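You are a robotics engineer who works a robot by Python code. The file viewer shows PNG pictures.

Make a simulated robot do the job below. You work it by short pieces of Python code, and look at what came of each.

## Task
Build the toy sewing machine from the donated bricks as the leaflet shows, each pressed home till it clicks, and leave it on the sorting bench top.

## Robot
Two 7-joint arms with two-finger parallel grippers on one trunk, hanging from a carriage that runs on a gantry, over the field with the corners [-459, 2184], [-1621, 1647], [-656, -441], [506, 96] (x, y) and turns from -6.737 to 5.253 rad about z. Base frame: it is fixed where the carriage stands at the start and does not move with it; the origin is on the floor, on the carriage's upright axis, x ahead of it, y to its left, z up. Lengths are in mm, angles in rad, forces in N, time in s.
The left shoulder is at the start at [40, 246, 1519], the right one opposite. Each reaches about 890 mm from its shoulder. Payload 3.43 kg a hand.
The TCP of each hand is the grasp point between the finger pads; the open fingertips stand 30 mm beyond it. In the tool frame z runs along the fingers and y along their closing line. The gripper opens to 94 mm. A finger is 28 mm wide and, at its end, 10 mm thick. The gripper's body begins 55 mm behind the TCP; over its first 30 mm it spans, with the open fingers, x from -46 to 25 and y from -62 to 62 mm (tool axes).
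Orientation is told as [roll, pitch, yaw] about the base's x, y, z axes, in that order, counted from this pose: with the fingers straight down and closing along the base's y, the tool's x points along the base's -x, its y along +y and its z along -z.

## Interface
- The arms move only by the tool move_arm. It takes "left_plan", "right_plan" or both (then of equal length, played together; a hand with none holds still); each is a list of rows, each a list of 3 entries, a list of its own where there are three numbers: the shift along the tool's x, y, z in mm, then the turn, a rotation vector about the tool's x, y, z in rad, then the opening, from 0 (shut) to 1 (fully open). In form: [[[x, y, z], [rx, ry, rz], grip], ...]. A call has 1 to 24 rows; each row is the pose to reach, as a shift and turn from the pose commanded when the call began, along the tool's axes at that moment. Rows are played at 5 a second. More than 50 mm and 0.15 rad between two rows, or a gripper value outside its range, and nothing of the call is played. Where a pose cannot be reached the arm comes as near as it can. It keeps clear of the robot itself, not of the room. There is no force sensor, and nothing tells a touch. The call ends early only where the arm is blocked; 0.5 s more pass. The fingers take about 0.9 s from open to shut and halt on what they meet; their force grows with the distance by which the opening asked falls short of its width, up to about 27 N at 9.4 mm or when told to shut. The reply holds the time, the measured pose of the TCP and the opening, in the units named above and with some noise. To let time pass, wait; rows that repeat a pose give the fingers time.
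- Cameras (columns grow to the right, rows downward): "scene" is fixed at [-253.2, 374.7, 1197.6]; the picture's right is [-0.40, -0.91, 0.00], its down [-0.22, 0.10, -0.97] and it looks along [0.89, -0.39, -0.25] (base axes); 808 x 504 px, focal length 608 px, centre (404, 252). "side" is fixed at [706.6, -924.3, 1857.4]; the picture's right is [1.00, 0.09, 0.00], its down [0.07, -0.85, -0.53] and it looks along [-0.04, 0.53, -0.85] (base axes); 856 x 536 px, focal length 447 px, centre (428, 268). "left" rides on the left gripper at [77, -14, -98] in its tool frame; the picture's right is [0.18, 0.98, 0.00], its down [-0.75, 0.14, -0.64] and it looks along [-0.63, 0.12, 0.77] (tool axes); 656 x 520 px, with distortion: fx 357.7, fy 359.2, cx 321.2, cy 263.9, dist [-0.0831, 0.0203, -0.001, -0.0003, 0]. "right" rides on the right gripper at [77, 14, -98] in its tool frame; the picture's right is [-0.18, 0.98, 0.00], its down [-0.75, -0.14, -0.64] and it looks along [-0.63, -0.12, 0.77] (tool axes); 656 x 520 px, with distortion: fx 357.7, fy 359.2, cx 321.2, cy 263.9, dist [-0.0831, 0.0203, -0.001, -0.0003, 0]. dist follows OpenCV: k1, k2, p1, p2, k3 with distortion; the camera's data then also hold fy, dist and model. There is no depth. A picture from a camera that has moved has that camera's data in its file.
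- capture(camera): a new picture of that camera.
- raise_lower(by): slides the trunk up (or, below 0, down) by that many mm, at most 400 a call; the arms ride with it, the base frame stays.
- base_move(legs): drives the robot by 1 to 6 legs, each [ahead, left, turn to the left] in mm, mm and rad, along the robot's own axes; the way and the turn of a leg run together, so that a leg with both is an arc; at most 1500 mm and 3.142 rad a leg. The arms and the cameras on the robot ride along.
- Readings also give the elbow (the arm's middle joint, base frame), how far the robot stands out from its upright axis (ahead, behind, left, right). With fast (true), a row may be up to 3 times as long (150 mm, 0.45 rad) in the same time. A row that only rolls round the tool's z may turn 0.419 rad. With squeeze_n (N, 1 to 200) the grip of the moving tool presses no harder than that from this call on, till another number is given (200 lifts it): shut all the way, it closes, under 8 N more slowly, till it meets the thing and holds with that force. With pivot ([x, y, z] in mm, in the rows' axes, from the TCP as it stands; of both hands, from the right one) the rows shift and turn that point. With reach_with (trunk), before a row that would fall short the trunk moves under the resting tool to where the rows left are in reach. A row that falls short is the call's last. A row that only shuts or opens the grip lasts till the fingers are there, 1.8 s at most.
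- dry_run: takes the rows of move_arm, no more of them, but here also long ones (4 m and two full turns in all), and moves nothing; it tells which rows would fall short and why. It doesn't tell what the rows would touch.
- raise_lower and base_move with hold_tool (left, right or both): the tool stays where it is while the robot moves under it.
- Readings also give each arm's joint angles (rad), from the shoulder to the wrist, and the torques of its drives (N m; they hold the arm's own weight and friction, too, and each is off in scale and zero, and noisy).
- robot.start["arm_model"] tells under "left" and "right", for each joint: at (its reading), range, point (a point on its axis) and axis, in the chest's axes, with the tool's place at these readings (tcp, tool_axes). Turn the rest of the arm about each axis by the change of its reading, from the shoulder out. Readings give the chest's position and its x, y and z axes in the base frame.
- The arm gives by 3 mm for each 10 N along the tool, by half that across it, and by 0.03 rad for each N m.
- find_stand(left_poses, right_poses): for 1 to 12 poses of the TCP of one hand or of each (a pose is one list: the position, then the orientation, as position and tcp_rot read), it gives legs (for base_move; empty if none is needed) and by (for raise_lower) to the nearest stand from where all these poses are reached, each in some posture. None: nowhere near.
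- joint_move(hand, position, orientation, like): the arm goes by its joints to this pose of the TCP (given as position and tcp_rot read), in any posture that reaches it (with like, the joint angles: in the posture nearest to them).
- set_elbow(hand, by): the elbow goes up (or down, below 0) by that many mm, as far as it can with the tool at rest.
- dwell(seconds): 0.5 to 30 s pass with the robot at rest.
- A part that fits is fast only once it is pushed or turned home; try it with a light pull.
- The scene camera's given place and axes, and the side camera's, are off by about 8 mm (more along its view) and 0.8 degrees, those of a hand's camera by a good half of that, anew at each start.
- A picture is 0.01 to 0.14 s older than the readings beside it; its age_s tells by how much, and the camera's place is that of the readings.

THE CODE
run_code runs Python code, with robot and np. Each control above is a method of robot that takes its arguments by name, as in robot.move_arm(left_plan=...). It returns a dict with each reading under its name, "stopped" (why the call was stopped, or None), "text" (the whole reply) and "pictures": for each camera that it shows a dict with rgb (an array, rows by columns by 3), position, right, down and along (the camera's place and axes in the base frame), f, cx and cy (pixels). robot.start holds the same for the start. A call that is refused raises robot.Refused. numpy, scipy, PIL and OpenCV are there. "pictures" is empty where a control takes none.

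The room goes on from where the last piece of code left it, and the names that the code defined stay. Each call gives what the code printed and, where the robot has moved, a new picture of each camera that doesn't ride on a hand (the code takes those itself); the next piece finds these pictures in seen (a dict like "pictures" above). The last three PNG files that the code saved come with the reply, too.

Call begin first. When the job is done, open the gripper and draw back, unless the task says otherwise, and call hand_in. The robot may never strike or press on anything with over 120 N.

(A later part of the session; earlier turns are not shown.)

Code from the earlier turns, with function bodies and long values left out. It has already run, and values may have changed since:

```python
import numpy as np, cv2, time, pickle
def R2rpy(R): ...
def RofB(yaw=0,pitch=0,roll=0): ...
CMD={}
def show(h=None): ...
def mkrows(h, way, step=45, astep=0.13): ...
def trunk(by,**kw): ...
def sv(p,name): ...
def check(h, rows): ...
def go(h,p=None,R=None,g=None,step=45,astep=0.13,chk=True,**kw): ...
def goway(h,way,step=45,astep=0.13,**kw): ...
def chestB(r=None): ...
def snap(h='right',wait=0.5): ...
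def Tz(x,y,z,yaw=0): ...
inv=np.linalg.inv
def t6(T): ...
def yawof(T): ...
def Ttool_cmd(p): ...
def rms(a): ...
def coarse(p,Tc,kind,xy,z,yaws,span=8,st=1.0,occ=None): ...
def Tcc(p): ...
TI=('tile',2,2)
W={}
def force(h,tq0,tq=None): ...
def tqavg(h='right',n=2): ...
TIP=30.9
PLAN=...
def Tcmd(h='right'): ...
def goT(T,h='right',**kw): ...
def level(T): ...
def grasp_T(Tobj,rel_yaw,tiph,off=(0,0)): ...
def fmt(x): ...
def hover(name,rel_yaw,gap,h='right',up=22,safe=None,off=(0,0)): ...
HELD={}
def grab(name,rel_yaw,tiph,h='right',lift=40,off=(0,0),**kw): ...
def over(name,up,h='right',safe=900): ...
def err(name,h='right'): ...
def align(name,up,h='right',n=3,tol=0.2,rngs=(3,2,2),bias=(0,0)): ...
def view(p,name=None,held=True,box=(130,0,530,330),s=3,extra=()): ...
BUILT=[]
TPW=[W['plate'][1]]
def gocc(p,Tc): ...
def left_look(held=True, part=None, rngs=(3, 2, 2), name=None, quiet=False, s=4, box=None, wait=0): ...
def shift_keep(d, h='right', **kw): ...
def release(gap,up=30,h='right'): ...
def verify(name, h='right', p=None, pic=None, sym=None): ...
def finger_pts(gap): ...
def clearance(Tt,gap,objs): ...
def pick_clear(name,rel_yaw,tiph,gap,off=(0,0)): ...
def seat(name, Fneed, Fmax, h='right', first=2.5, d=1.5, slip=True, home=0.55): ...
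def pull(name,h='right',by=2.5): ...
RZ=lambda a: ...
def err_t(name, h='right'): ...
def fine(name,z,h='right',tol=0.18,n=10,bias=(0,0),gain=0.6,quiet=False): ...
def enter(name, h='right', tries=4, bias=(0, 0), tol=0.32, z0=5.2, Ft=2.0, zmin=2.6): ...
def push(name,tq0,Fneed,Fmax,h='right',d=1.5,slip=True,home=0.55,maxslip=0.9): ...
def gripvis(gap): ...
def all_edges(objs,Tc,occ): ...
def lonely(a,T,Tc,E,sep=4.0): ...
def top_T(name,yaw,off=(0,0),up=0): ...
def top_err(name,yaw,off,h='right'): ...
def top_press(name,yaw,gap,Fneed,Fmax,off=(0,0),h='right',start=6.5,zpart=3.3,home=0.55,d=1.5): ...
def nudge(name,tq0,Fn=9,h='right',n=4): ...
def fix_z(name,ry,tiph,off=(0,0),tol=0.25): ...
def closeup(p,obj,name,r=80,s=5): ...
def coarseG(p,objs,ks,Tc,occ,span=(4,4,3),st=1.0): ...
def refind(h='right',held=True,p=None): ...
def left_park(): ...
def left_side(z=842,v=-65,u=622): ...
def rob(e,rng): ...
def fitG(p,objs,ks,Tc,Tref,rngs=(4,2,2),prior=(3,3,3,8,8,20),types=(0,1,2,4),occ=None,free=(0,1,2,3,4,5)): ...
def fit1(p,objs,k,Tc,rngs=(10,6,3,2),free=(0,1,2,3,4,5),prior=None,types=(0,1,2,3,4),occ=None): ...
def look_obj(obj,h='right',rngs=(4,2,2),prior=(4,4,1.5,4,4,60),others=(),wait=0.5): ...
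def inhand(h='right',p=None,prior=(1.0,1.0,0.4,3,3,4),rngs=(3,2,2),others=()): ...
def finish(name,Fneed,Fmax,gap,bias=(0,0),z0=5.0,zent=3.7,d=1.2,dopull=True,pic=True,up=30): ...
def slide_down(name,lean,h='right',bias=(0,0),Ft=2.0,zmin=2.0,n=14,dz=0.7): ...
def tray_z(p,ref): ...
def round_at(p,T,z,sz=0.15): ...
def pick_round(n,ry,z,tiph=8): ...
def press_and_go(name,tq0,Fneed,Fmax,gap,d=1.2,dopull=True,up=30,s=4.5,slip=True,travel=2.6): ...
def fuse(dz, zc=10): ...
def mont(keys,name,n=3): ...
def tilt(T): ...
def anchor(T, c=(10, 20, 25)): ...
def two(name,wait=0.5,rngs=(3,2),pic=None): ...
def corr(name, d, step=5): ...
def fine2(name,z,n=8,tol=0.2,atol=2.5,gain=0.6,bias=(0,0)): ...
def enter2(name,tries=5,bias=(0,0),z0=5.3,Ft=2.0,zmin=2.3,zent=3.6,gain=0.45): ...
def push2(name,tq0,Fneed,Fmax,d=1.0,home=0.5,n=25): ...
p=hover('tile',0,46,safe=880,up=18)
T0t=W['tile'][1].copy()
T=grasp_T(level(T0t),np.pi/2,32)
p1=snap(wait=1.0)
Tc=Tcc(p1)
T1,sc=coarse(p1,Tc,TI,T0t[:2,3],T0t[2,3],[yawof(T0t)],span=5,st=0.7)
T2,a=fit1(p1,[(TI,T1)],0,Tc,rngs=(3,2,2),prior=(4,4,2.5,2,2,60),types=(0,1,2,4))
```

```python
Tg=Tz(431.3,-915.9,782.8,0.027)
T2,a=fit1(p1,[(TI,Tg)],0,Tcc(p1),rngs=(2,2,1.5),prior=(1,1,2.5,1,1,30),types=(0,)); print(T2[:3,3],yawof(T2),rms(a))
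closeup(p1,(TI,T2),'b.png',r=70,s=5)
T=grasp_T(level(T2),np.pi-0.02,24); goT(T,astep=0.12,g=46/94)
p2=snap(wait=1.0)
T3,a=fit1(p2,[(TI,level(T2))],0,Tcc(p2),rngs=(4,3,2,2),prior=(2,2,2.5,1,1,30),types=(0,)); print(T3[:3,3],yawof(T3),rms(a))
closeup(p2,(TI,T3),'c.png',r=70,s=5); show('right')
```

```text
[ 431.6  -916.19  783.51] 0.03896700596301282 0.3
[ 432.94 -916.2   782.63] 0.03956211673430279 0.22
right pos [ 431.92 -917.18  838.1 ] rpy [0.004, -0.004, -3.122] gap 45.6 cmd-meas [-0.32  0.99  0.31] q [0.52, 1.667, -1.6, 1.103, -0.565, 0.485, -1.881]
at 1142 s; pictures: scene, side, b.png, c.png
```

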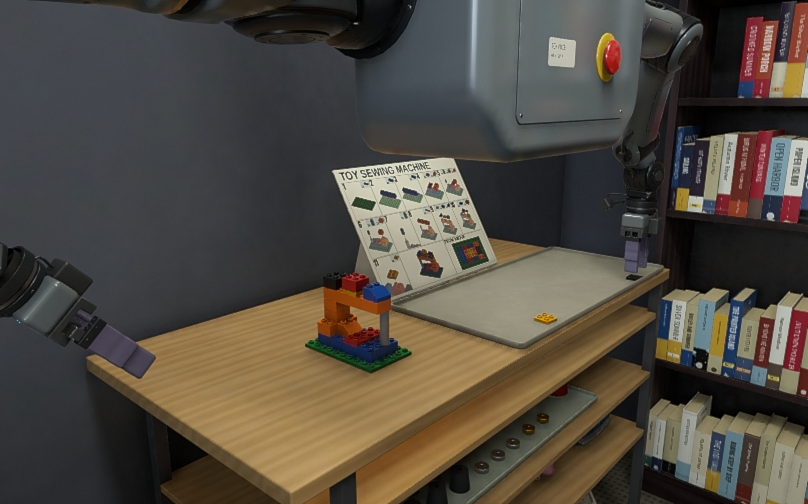

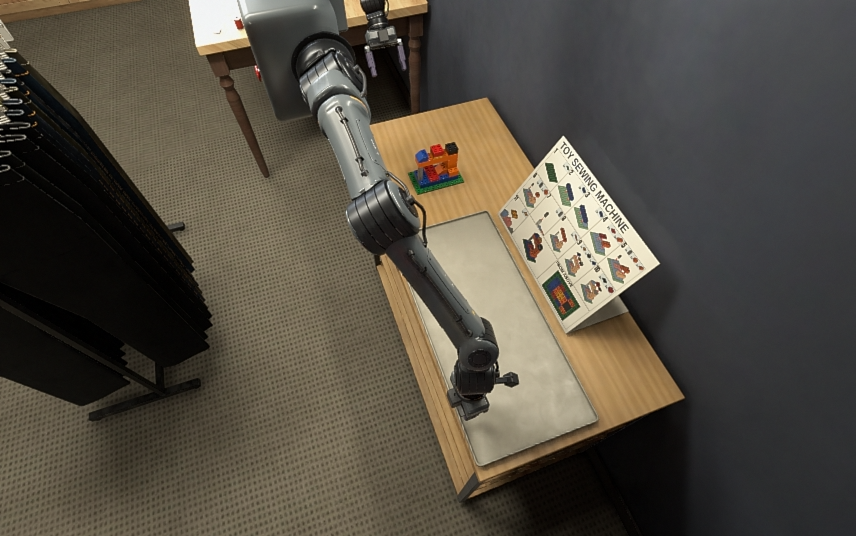

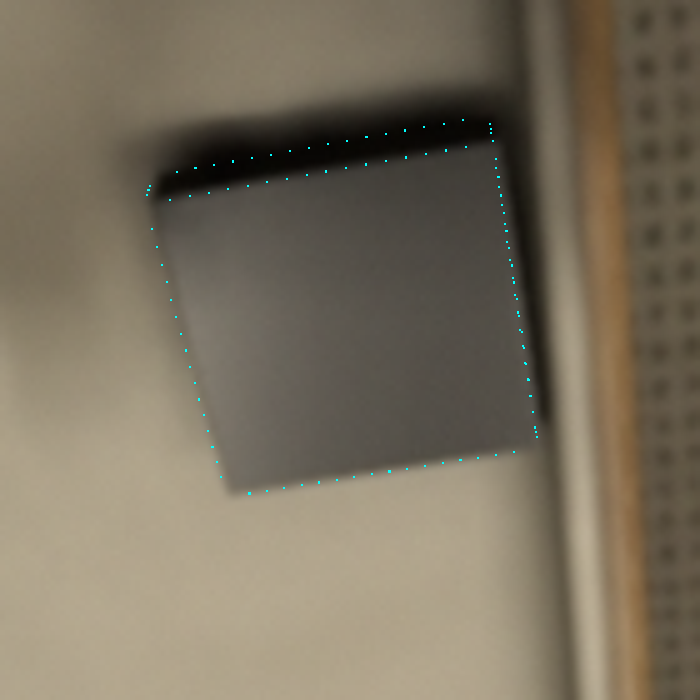

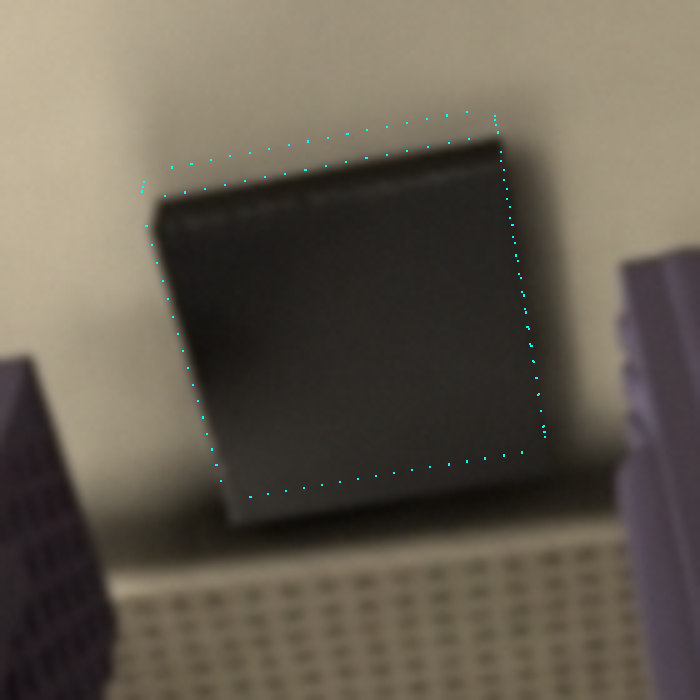

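```python
Tg=Tz(430.5,-916.2,783.2,0.039)
T3,a=fit1(p2,[(TI,Tg)],0,Tcc(p2),rngs=(2,2,1.5),prior=(2,2,0.5,1,1,30),types=(0,1,2)); print(T3[:3,3],yawof(T3),rms(a))
closeup(p2,(TI,T3),'b.png',r=70,s=5)
OFT=(1.8,0)
def look_tile(T,sz=0.5):
    p=snap(); T,a=fit1(p,[(TI,level(T))],0,Tcc(p),rngs=(2.5,2,1.5),prior=(2,2,sz,1,1,20),types=(0,1,2)); return p,T,a
goT(grasp_T(level(T3),np.pi,13,OFT),step=8); p,T3,a=look_tile(T3); print(T3[:3,3],yawof(T3),rms(a))
tq0=tqavg('right',2)
for th in (10,8,6,4.5):
    goT(grasp_T(level(T3),np.pi,th,OFT),step=4,chk=False); p,T3,a=look_tile(T3); F=force('right',tq0)
    print(th,T3[:3,3],round(yawof(T3),3),rms(a),'F',np.round(F,1),fmt(t6(inv(grasp_T(level(T3),np.pi,th,OFT))@Tcmd())))
    if F[2]>4: break
closeup(p,(TI,T3),'c.png',r=80,s=5)
```

```text
[ 430.81 -916.5   783.57] 0.03864720395803961 0.26
[ 430.24 -916.73  783.87] 0.030212599118571503 0.23
10 [ 430.49 -916.32  784.18] 0.03 0.18 F [ 0.1  0.2 -0.8] [-0.26 0.40 0.30 | 0 0 -0]
8 [ 431.75 -916.73  784.1 ] 0.031 0.22 F [ 0.1  0.1 -0.5] [-1.24 -0.46 -0.07 | 0 0 1]
6 [ 430.81 -916.85  784.34] 0.031 0.27 F [ 0.3  0.3 -0.1] [0.94 -0.08 0.24 | 0 0 0]
4.5 [ 430.83 -916.34  784.42] 0.032 0.24 F [ 0.1  0.1 -0.5] [-0.04 0.50 0.08 | 0 0 1]
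at 1148 s; pictures: scene, side, b.png, c.png
```

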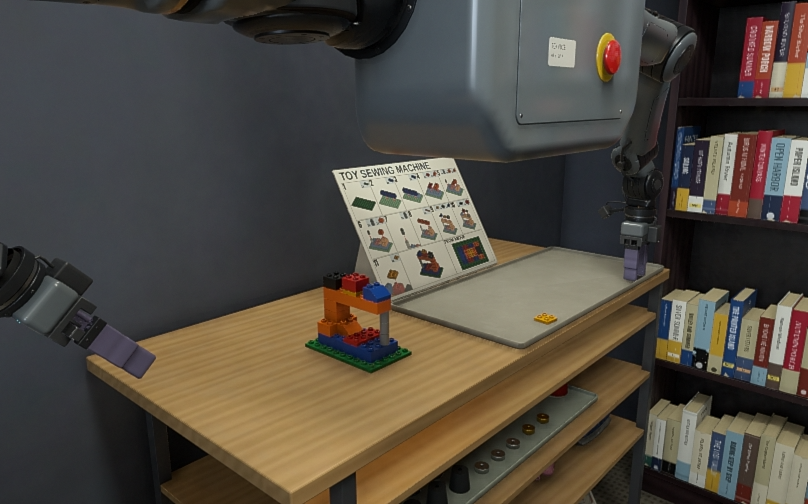

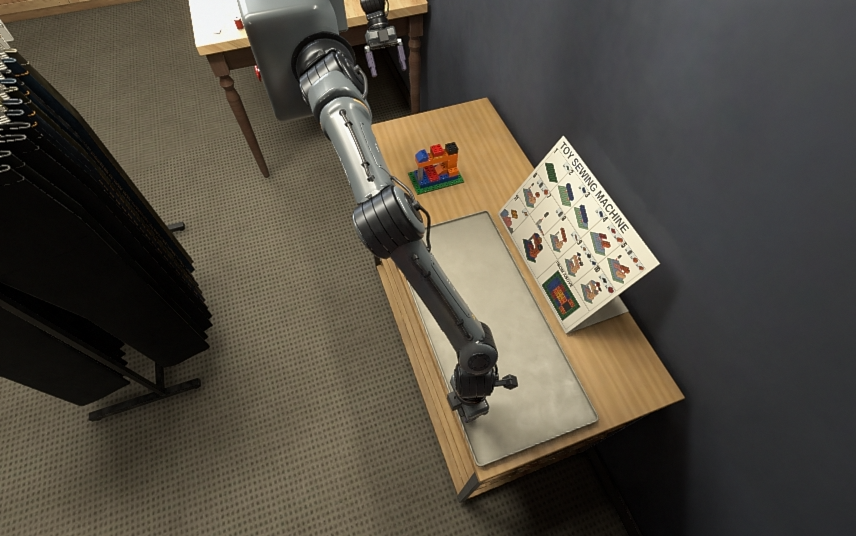

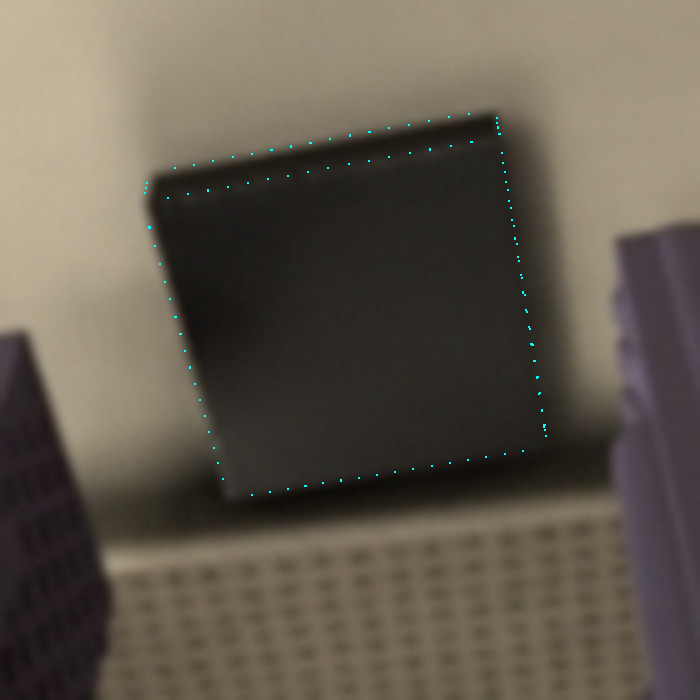

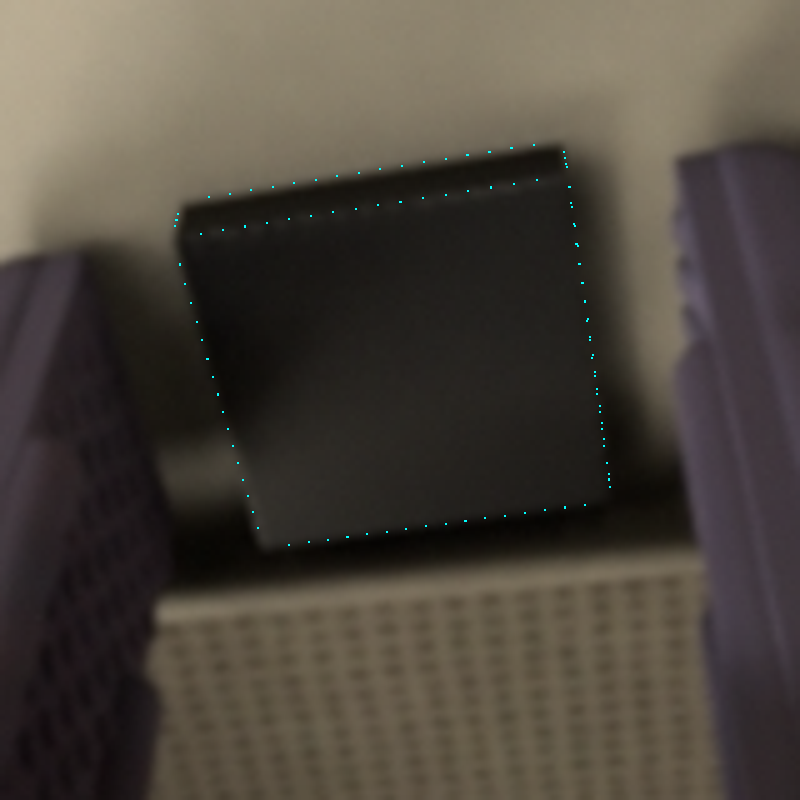

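```python
tq0=tqavg('right',2); LOG=[]
for i in range(12):
    go('right',CMD['right'][0]-[0,0,0.7],None,chk=False); p,T3,a=look_tile(T3,sz=1.0); F=force('right',tq0)
    th=CMD['right'][0][2]-TIP-T3[2,3]; LOG.append((CMD['right'][0][2],th,F[2]))
    print('cmd z %.2f tip above floor %.2f'%(CMD['right'][0][2],th),T3[:3,3],rms(a),'F',np.round(F,1))
    if F[2]>2.2: break
```

```text
cmd z 819.04 tip above floor 3.79 [ 430.96 -916.73  784.35] 0.25 F [ 0.2 -0.1  0.2]
cmd z 818.34 tip above floor 2.84 [ 430.92 -916.73  784.6 ] 0.18 F [ 0.2 -0.2 -0.4]
cmd z 817.64 tip above floor 2.60 [ 431.06 -916.74  784.14] 0.19 F [ 0.1 -0.1 -0.3]
cmd z 816.94 tip above floor 1.86 [ 430.96 -916.67  784.18] 0.19 F [ 0.1 -0.  -0.2]
cmd z 816.24 tip above floor 0.92 [ 430.98 -916.63  784.41] 0.21 F [ 0.1 -0.1 -0.5]
cmd z 815.54 tip above floor 0.54 [ 431.13 -916.71  784.1 ] 0.19 F [ 0.2 -0.1 -0. ]
cmd z 814.84 tip above floor -0.21 [ 431.14 -916.66  784.15] 0.21 F [-0.  -0.1 -0.2]
cmd z 814.14 tip above floor -0.29 [ 431.11 -916.57  783.53] 0.22 F [0.2 0.7 2.3]
at 1156 s; pictures: scene, side
```

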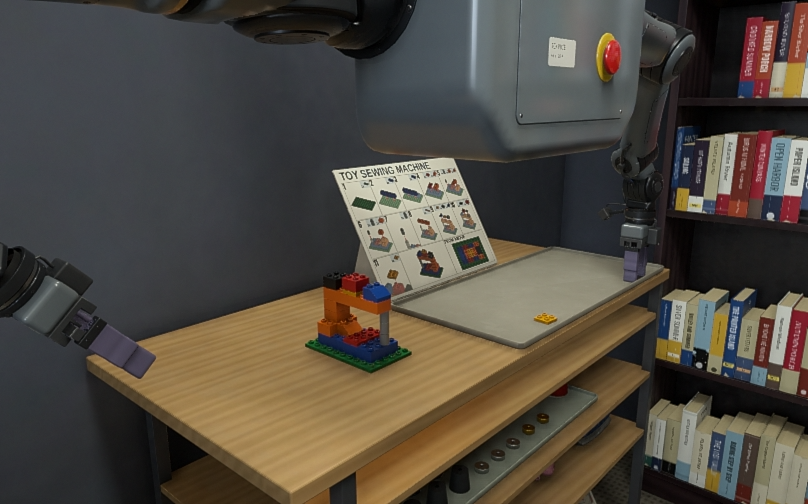

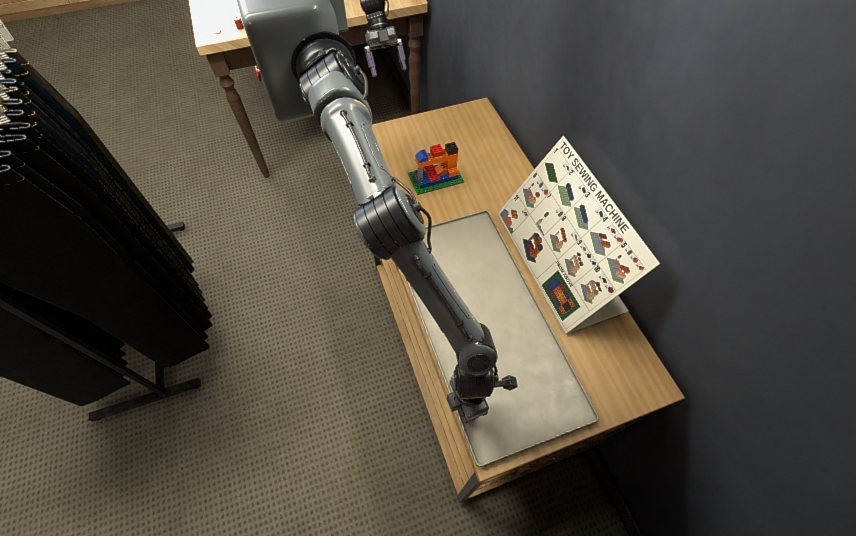

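```python
go('right',CMD['right'][0]+[0,0,1.9],None,chk=False); p,T3,a=look_tile(T3,sz=1.0); th=CMD['right'][0][2]-TIP-T3[2,3]
print(th,force('right',tq0),fmt(t6(inv(grasp_T(level(T3),np.pi,1.0,OFT))@Tcmd())))
W['tile']=(TI,T3)
p=grab('tile',np.pi,1.0,lift=50,off=OFT); closeup(p,(TI,Ttool_cmd(p)@HELD['M']),'c.png')
```

```text
0.9461729928475506 [ 0.16 -0.23 -0.74] [-0.05 0.34 0.05 | 0 0 -0]
in hand vs ideal [-0.27 -0.00 -0.19 | -0 -1 -1] rms 0.3 44 gap 30.8
at 1162 s; pictures: scene, side, c.png
```

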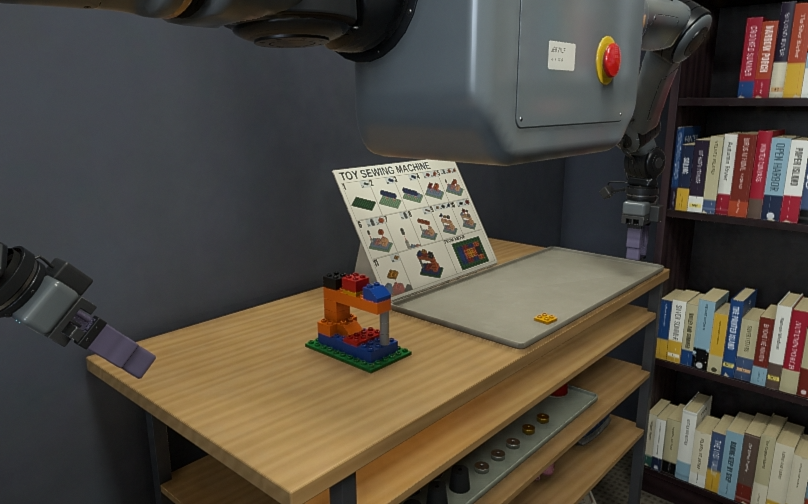

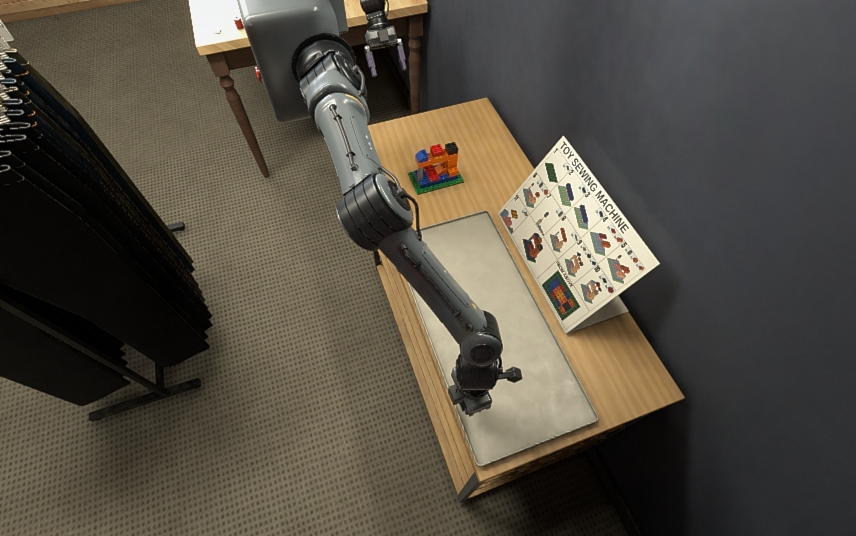

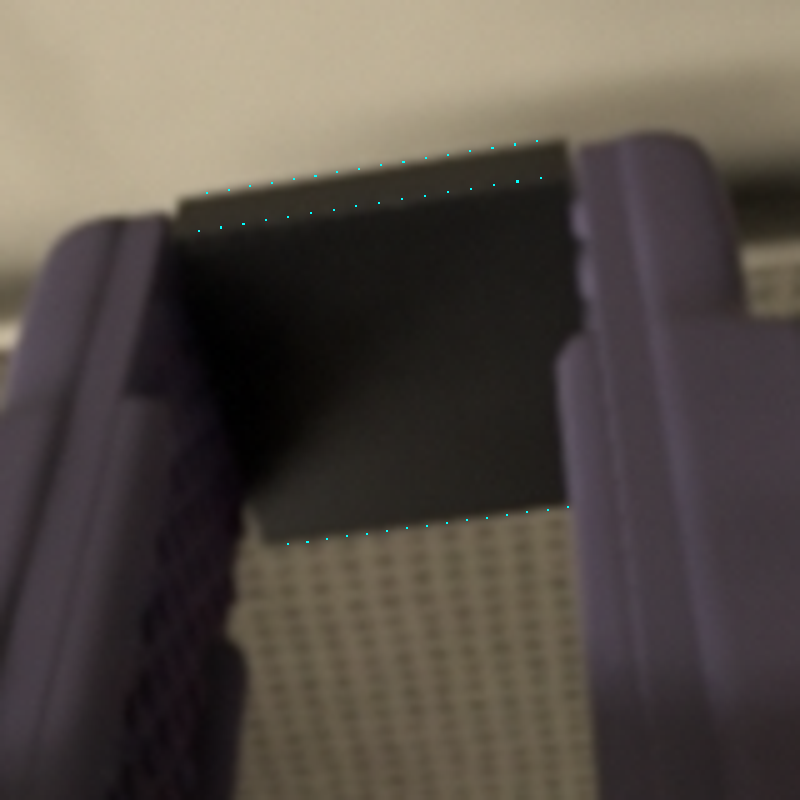

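```python
W.pop('tile')
go('right',[470,-860,890],step=30)
go('right',[520,-720,890],RofB(1.57),step=30,astep=0.11)
trunk(150,hold_tool='right'); show()
left_side(z=905,v=-50); pl,o=left_look(held=False,name='a.png',s=4,rngs=(4,3,2))
p,M=inhand(); closeup(p,(TI,Ttool_cmd(p)@M),'c.png'); print(chestB()[0])
```

```text
left pos [ 601.13  200.8  1080.1 ] rpy [-0.004, -0.752, -1.568] gap 94.1 cmd-meas [0. 0. 0.] q [1.478, 1.592, -2.014, 2.1, -0.77, 0.421, 0.471]
right pos [ 520.73 -720.05  887.  ] rpy [0.002, 0.007, 1.58] gap 30.8 cmd-meas [0. 0. 0.] q [0.799, 1.508, -1.822, 1.546, -0.55, -0.03, 0.024]
in hand vs ideal [-0.25 -0.00 -0.12 | -0 -2 -2] rms 0.2 44 gap 30.8
[ 300.65 -116.06 1441.9 ]
at 1172 s; pictures: scene, side, a.png, c.png
```

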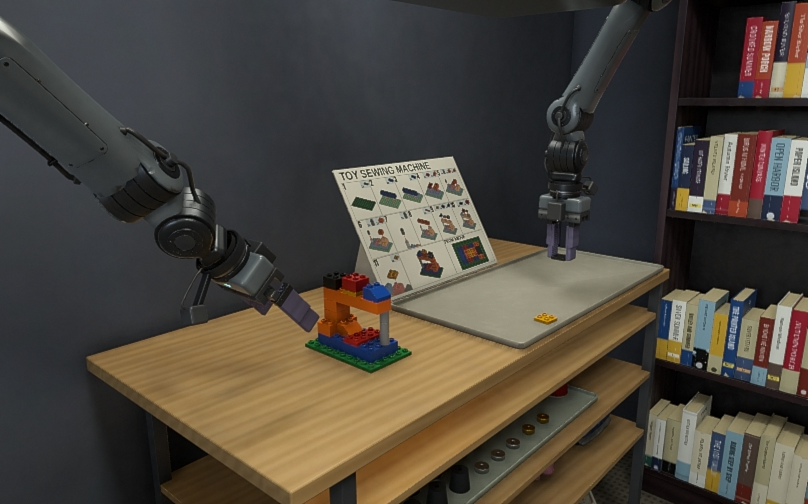

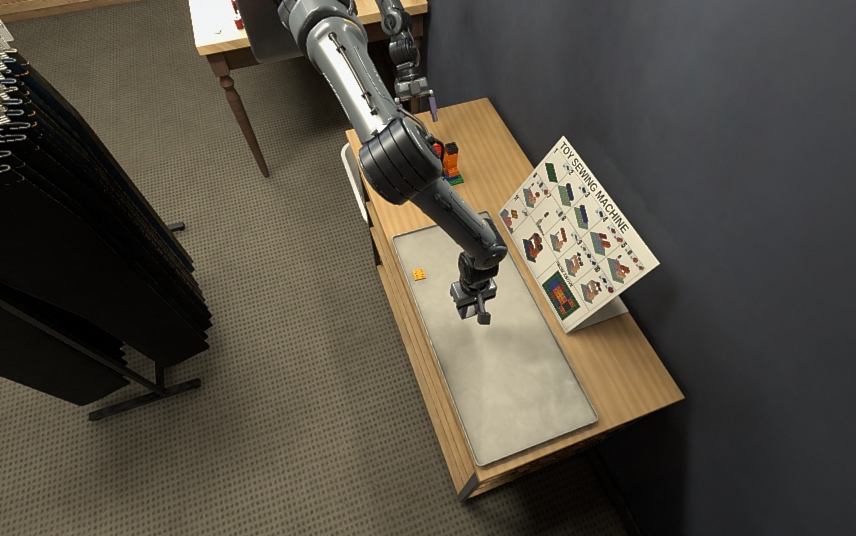

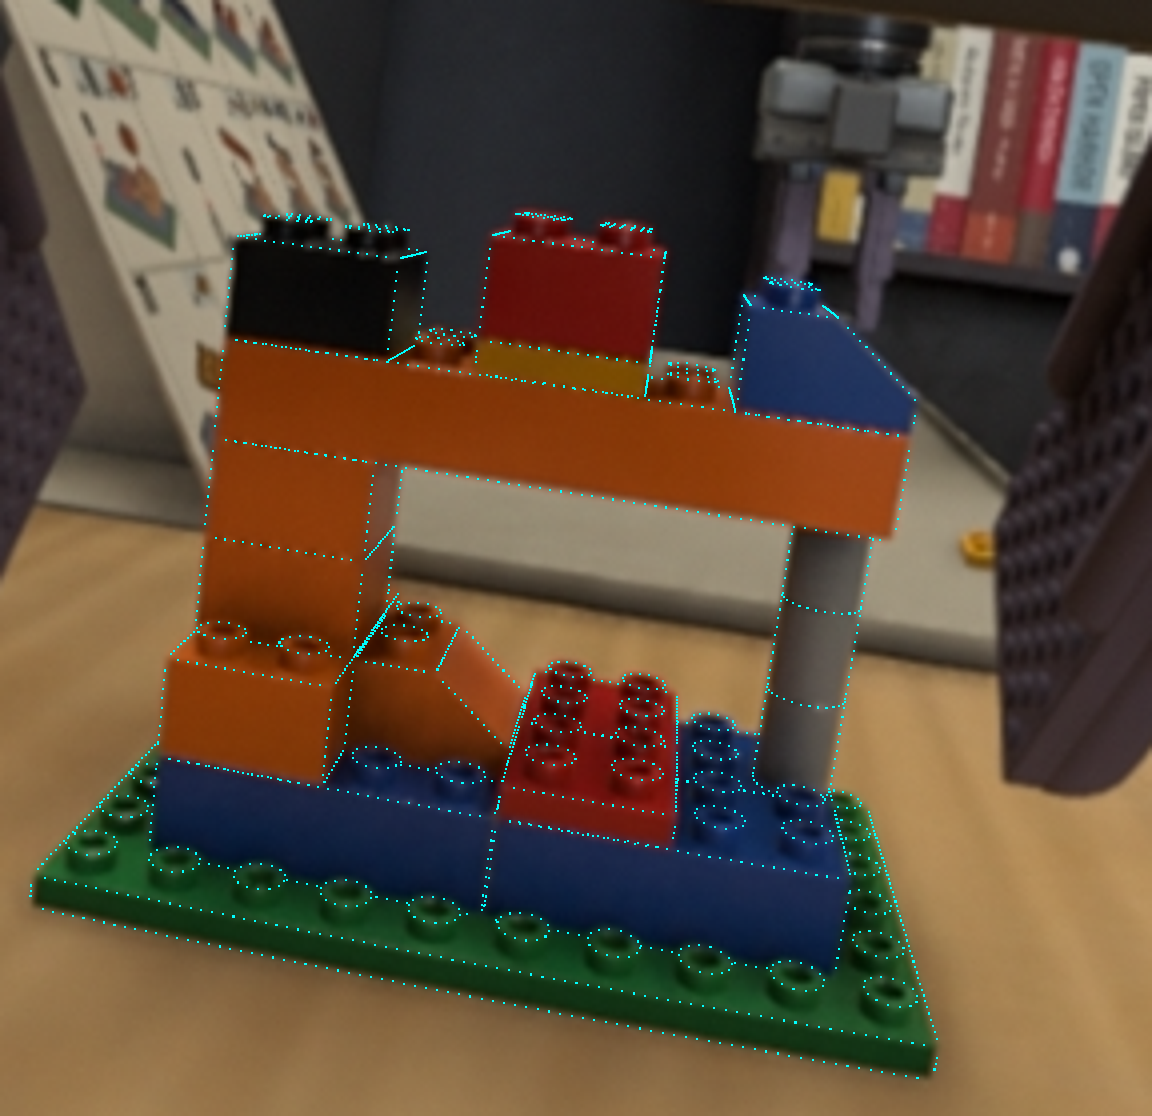

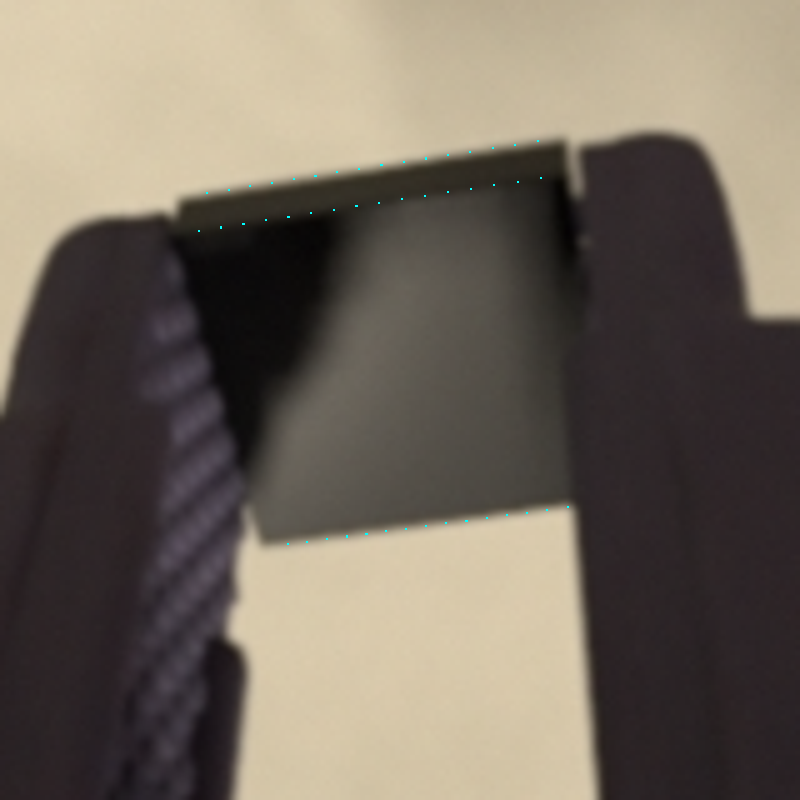

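```python
HELD['M']=M; HELD['M0']=M; HELD['sym']=RZ(-np.pi/2)
tg=TPW[0]@PLAN['t'][1]@HELD['sym']@inv(HELD['M']); print(R2rpy(tg[:3,:3]),tg[:3,3])
goway('right',[([540,-680,995],None,None),([620,-400,995],None,None)],step=35)
over('t',24,safe=995); p=refind(); p=align('t',13,n=1); view(p,'b.png'); pl,o=left_look(name='a.png',s=4.5,rngs=(4,3,2))
print(err_t('t'))
```

```text
[-0.   -0.    1.57] [ 671.51 -211.09  932.06]
 refind [-1.  0. -1.] rms 0.42 794 [ 622.23 -208.71  776.22] -0.001
 align [0.16 0.51 26.59 | 8 -2 1] rms 0.43 795
 align [-0.97 -0.12 13.76 | 2 4 1] rms 0.43 782
 side view: part differs by [1.06 0.00 0.37 | -0 -1 -0] rms 0.29 26 | struct rms 0.51 1529
[-0.27  0.8  13.76]
at 1179 s; pictures: scene, side, b.png, a.png
```

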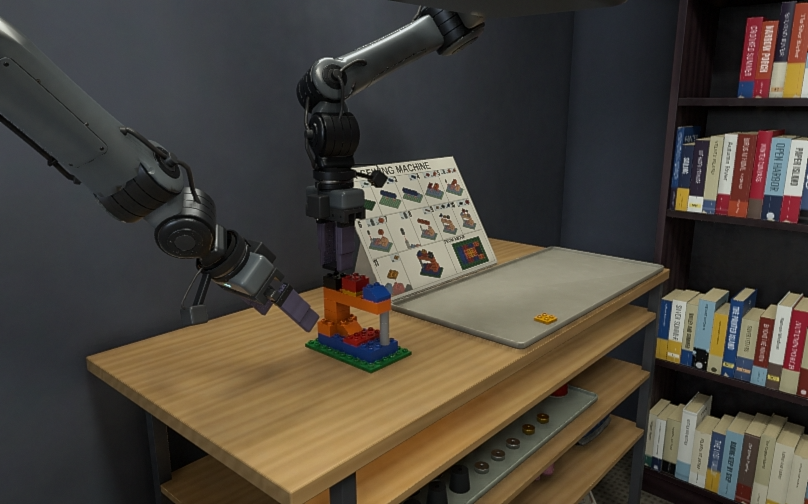

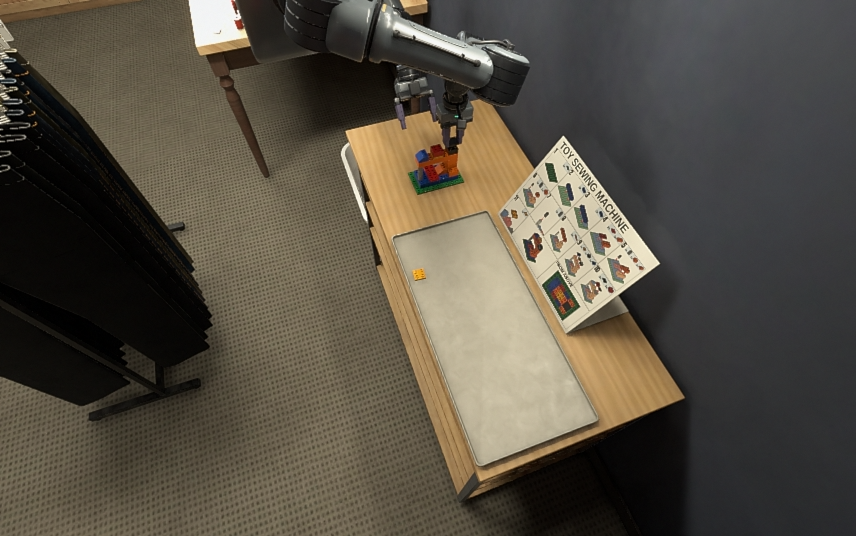

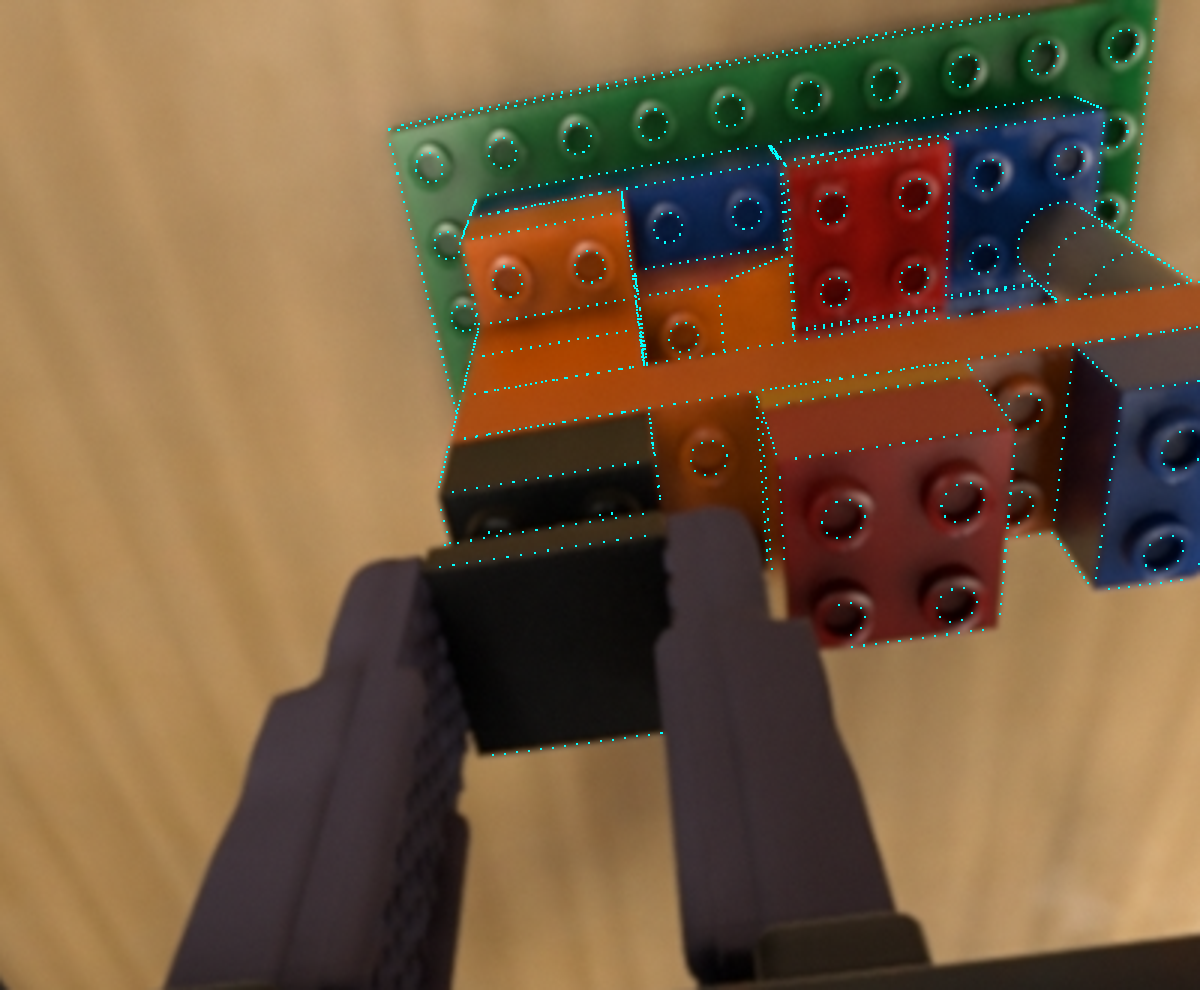

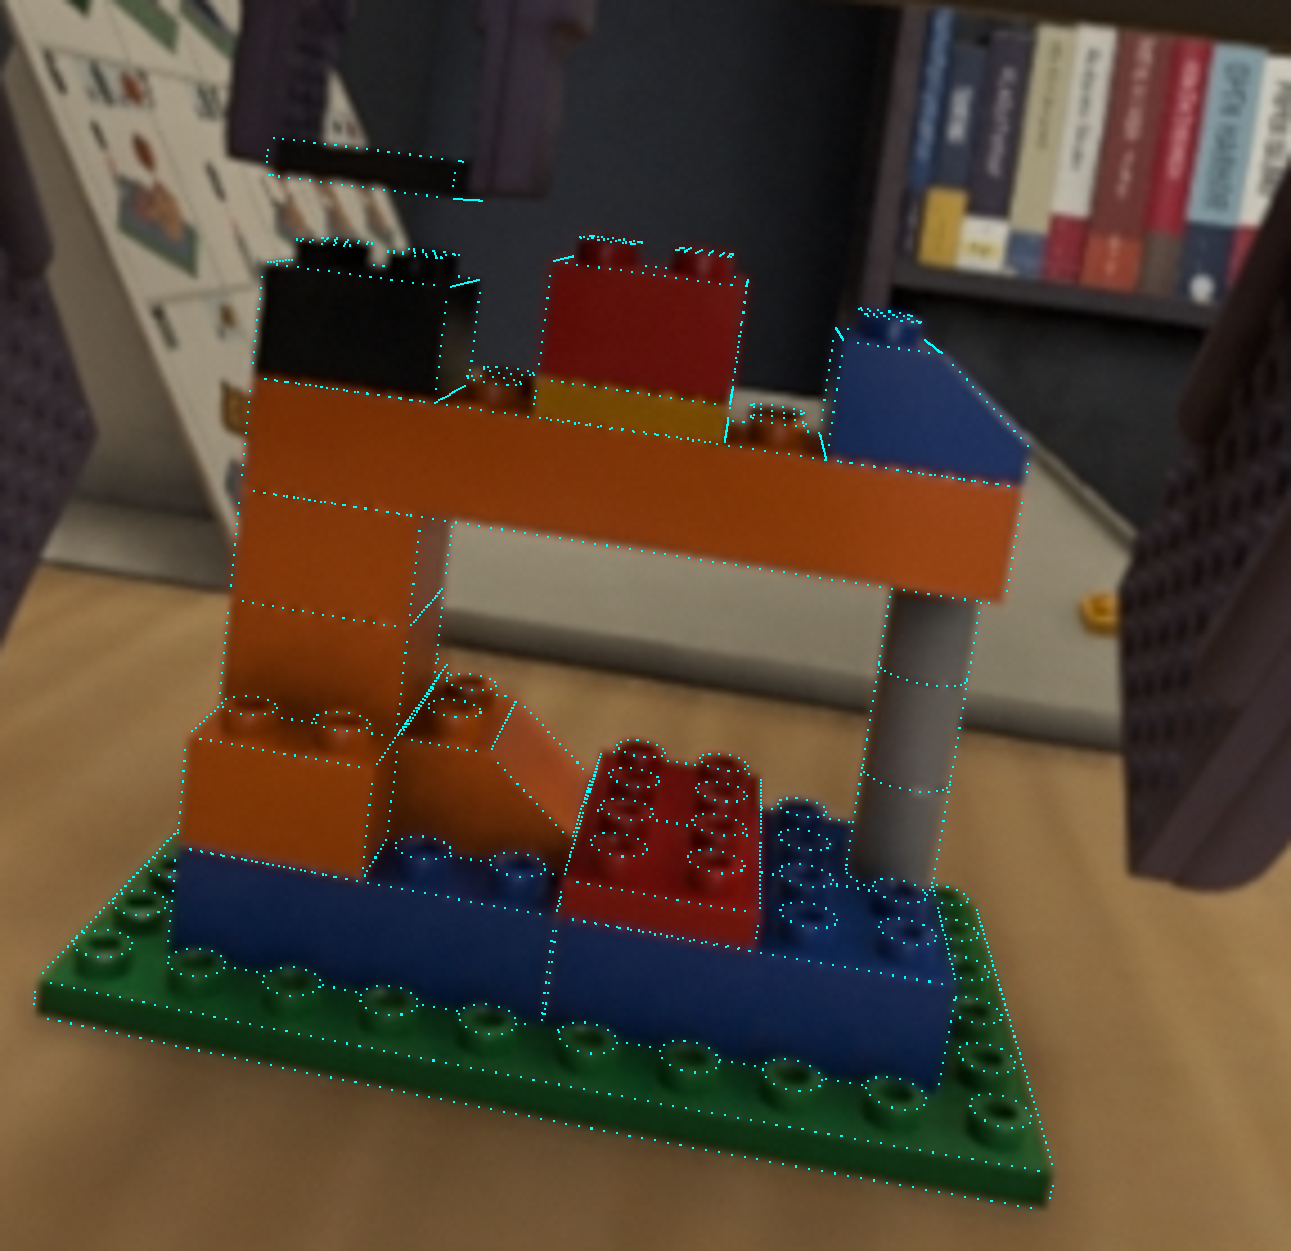

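```python
p=align('t',8,n=1)
tq0,F=enter('t',bias=(-0.05,0.05),z0=5.2,zmin=1.5); print(err_t('t'),F)
pl,o=left_look(name='a.png',s=4.5,rngs=(3,2))
```

```text
align [-0.90 0.05 13.47 | 2 4 0] rms 0.42 781
 align [0.40 -0.26 7.59 | -4 -2 1] rms 0.42 791
 fine (-0.23 -0.65 2.42) (-0.24 -0.64 0.37) (0.49 0.04 0.36) (0.49 0.06 0.36) (-0.22 0.81 0.33) | [-1.03 -0.12 5.53 | -4 -2 1] rms 0.42
 down (-0.93 0.12 4.52 F-0.4) (0.48 -0.01 4.41 F0.3) (-0.26 -0.43 3.57 F0.7) (-0.07 0.04 2.94 F1.2) (-0.07 0.02 2.87 F3.5)
[-0.12  0.07  2.87] [-0.45 -0.07  3.5 ]
 side view: part differs by [-0.58 0.00 0.35 | 0 -0 0] rms 0.65 11 | struct rms 0.51 1553
at 1191 s; pictures: scene, side, a.png
```

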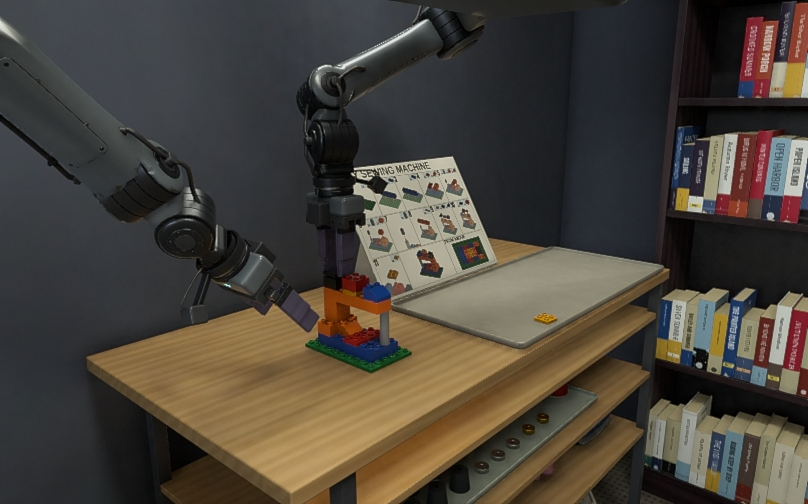

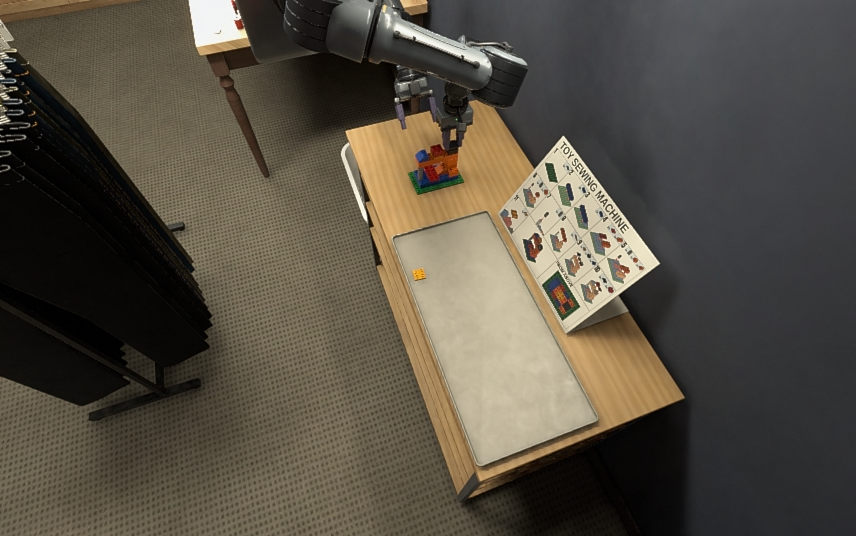

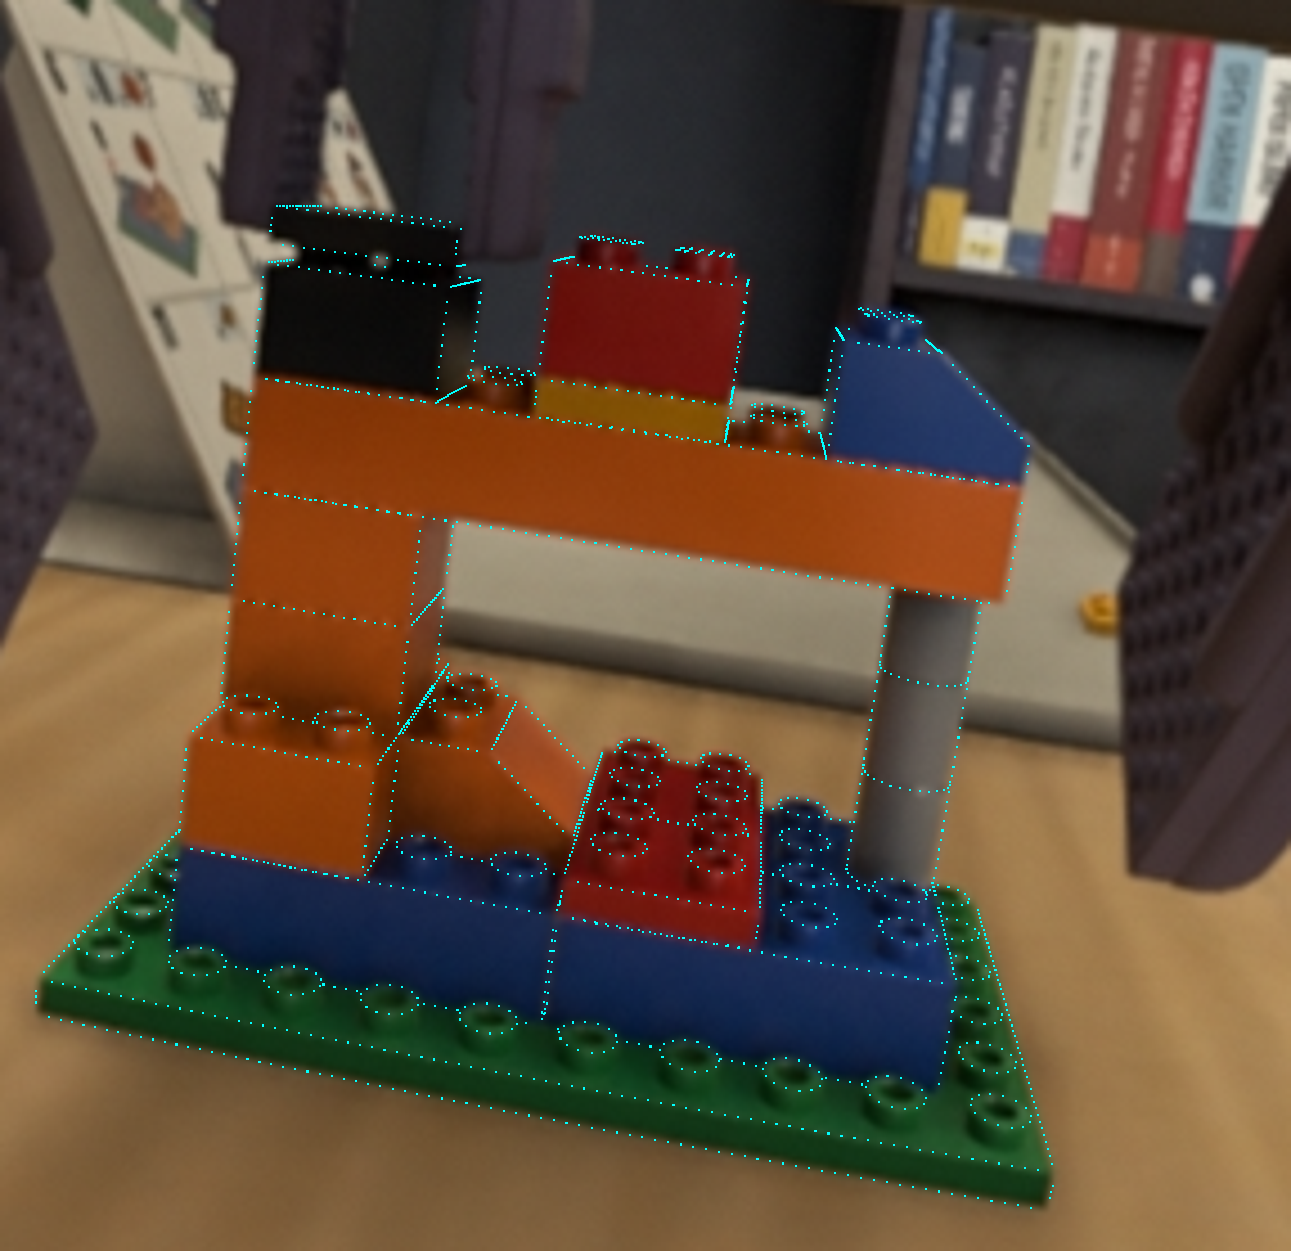

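```python
ok=press_and_go('t',tq0,22,29,37,d=1.0,dopull=False,travel=2.7,slip=False); print(ok,BUILT)
```

```text
(-0.09 0.10 2.57) F 5.9 give 1.8 slip 0.00 rms 0.41
   (-0.10 0.08 2.57) F 6.9 give 2.8 slip 0.00 rms 0.41
   (-0.09 0.10 2.39) F 9.5 give 3.6 slip 0.00 rms 0.42
   (-0.09 0.12 1.73) F 11.7 give 4.0 slip 0.00 rms 0.43
   (-0.08 0.12 0.86) F 11.2 give 4.1 slip 0.00 rms 0.43
   (-0.07 0.12 0.08) F 11.4 give 4.3 slip 0.00 rms 0.42
   (-0.07 0.12 -0.42) F 14.4 give 4.7 slip 0.00 rms 0.41
   (-0.07 0.11 -0.44) F 16.5 give 5.7 slip 0.00 rms 0.42
   (-0.05 0.14 -0.50) F 19.9 give 6.6 slip 0.00 rms 0.42
   (-0.03 0.14 -0.50) F 22.8 give 7.6 slip 0.00 rms 0.42
  unloaded [-0.28 0.08 -0.47 | -3 0 3] F [-0.2 -0.3  0.2] HOME
verify t [0.09 -0.01 0.15 | -13 -3 2] rms 0.13 52 | rest 0.41 754 plate at [ 622.43 -209.91  775.98] -0.004
True ['A', 'B', 'C', 'D', 'r1', 'r2', 'o24', 'oS', 'o1', 'n1', 'n2', 'o2', 'n3', 'arm', 'y1', 'k', 'bS', 'red', 't']
at 1205 s; pictures: scene, side, b.png, a.png
```

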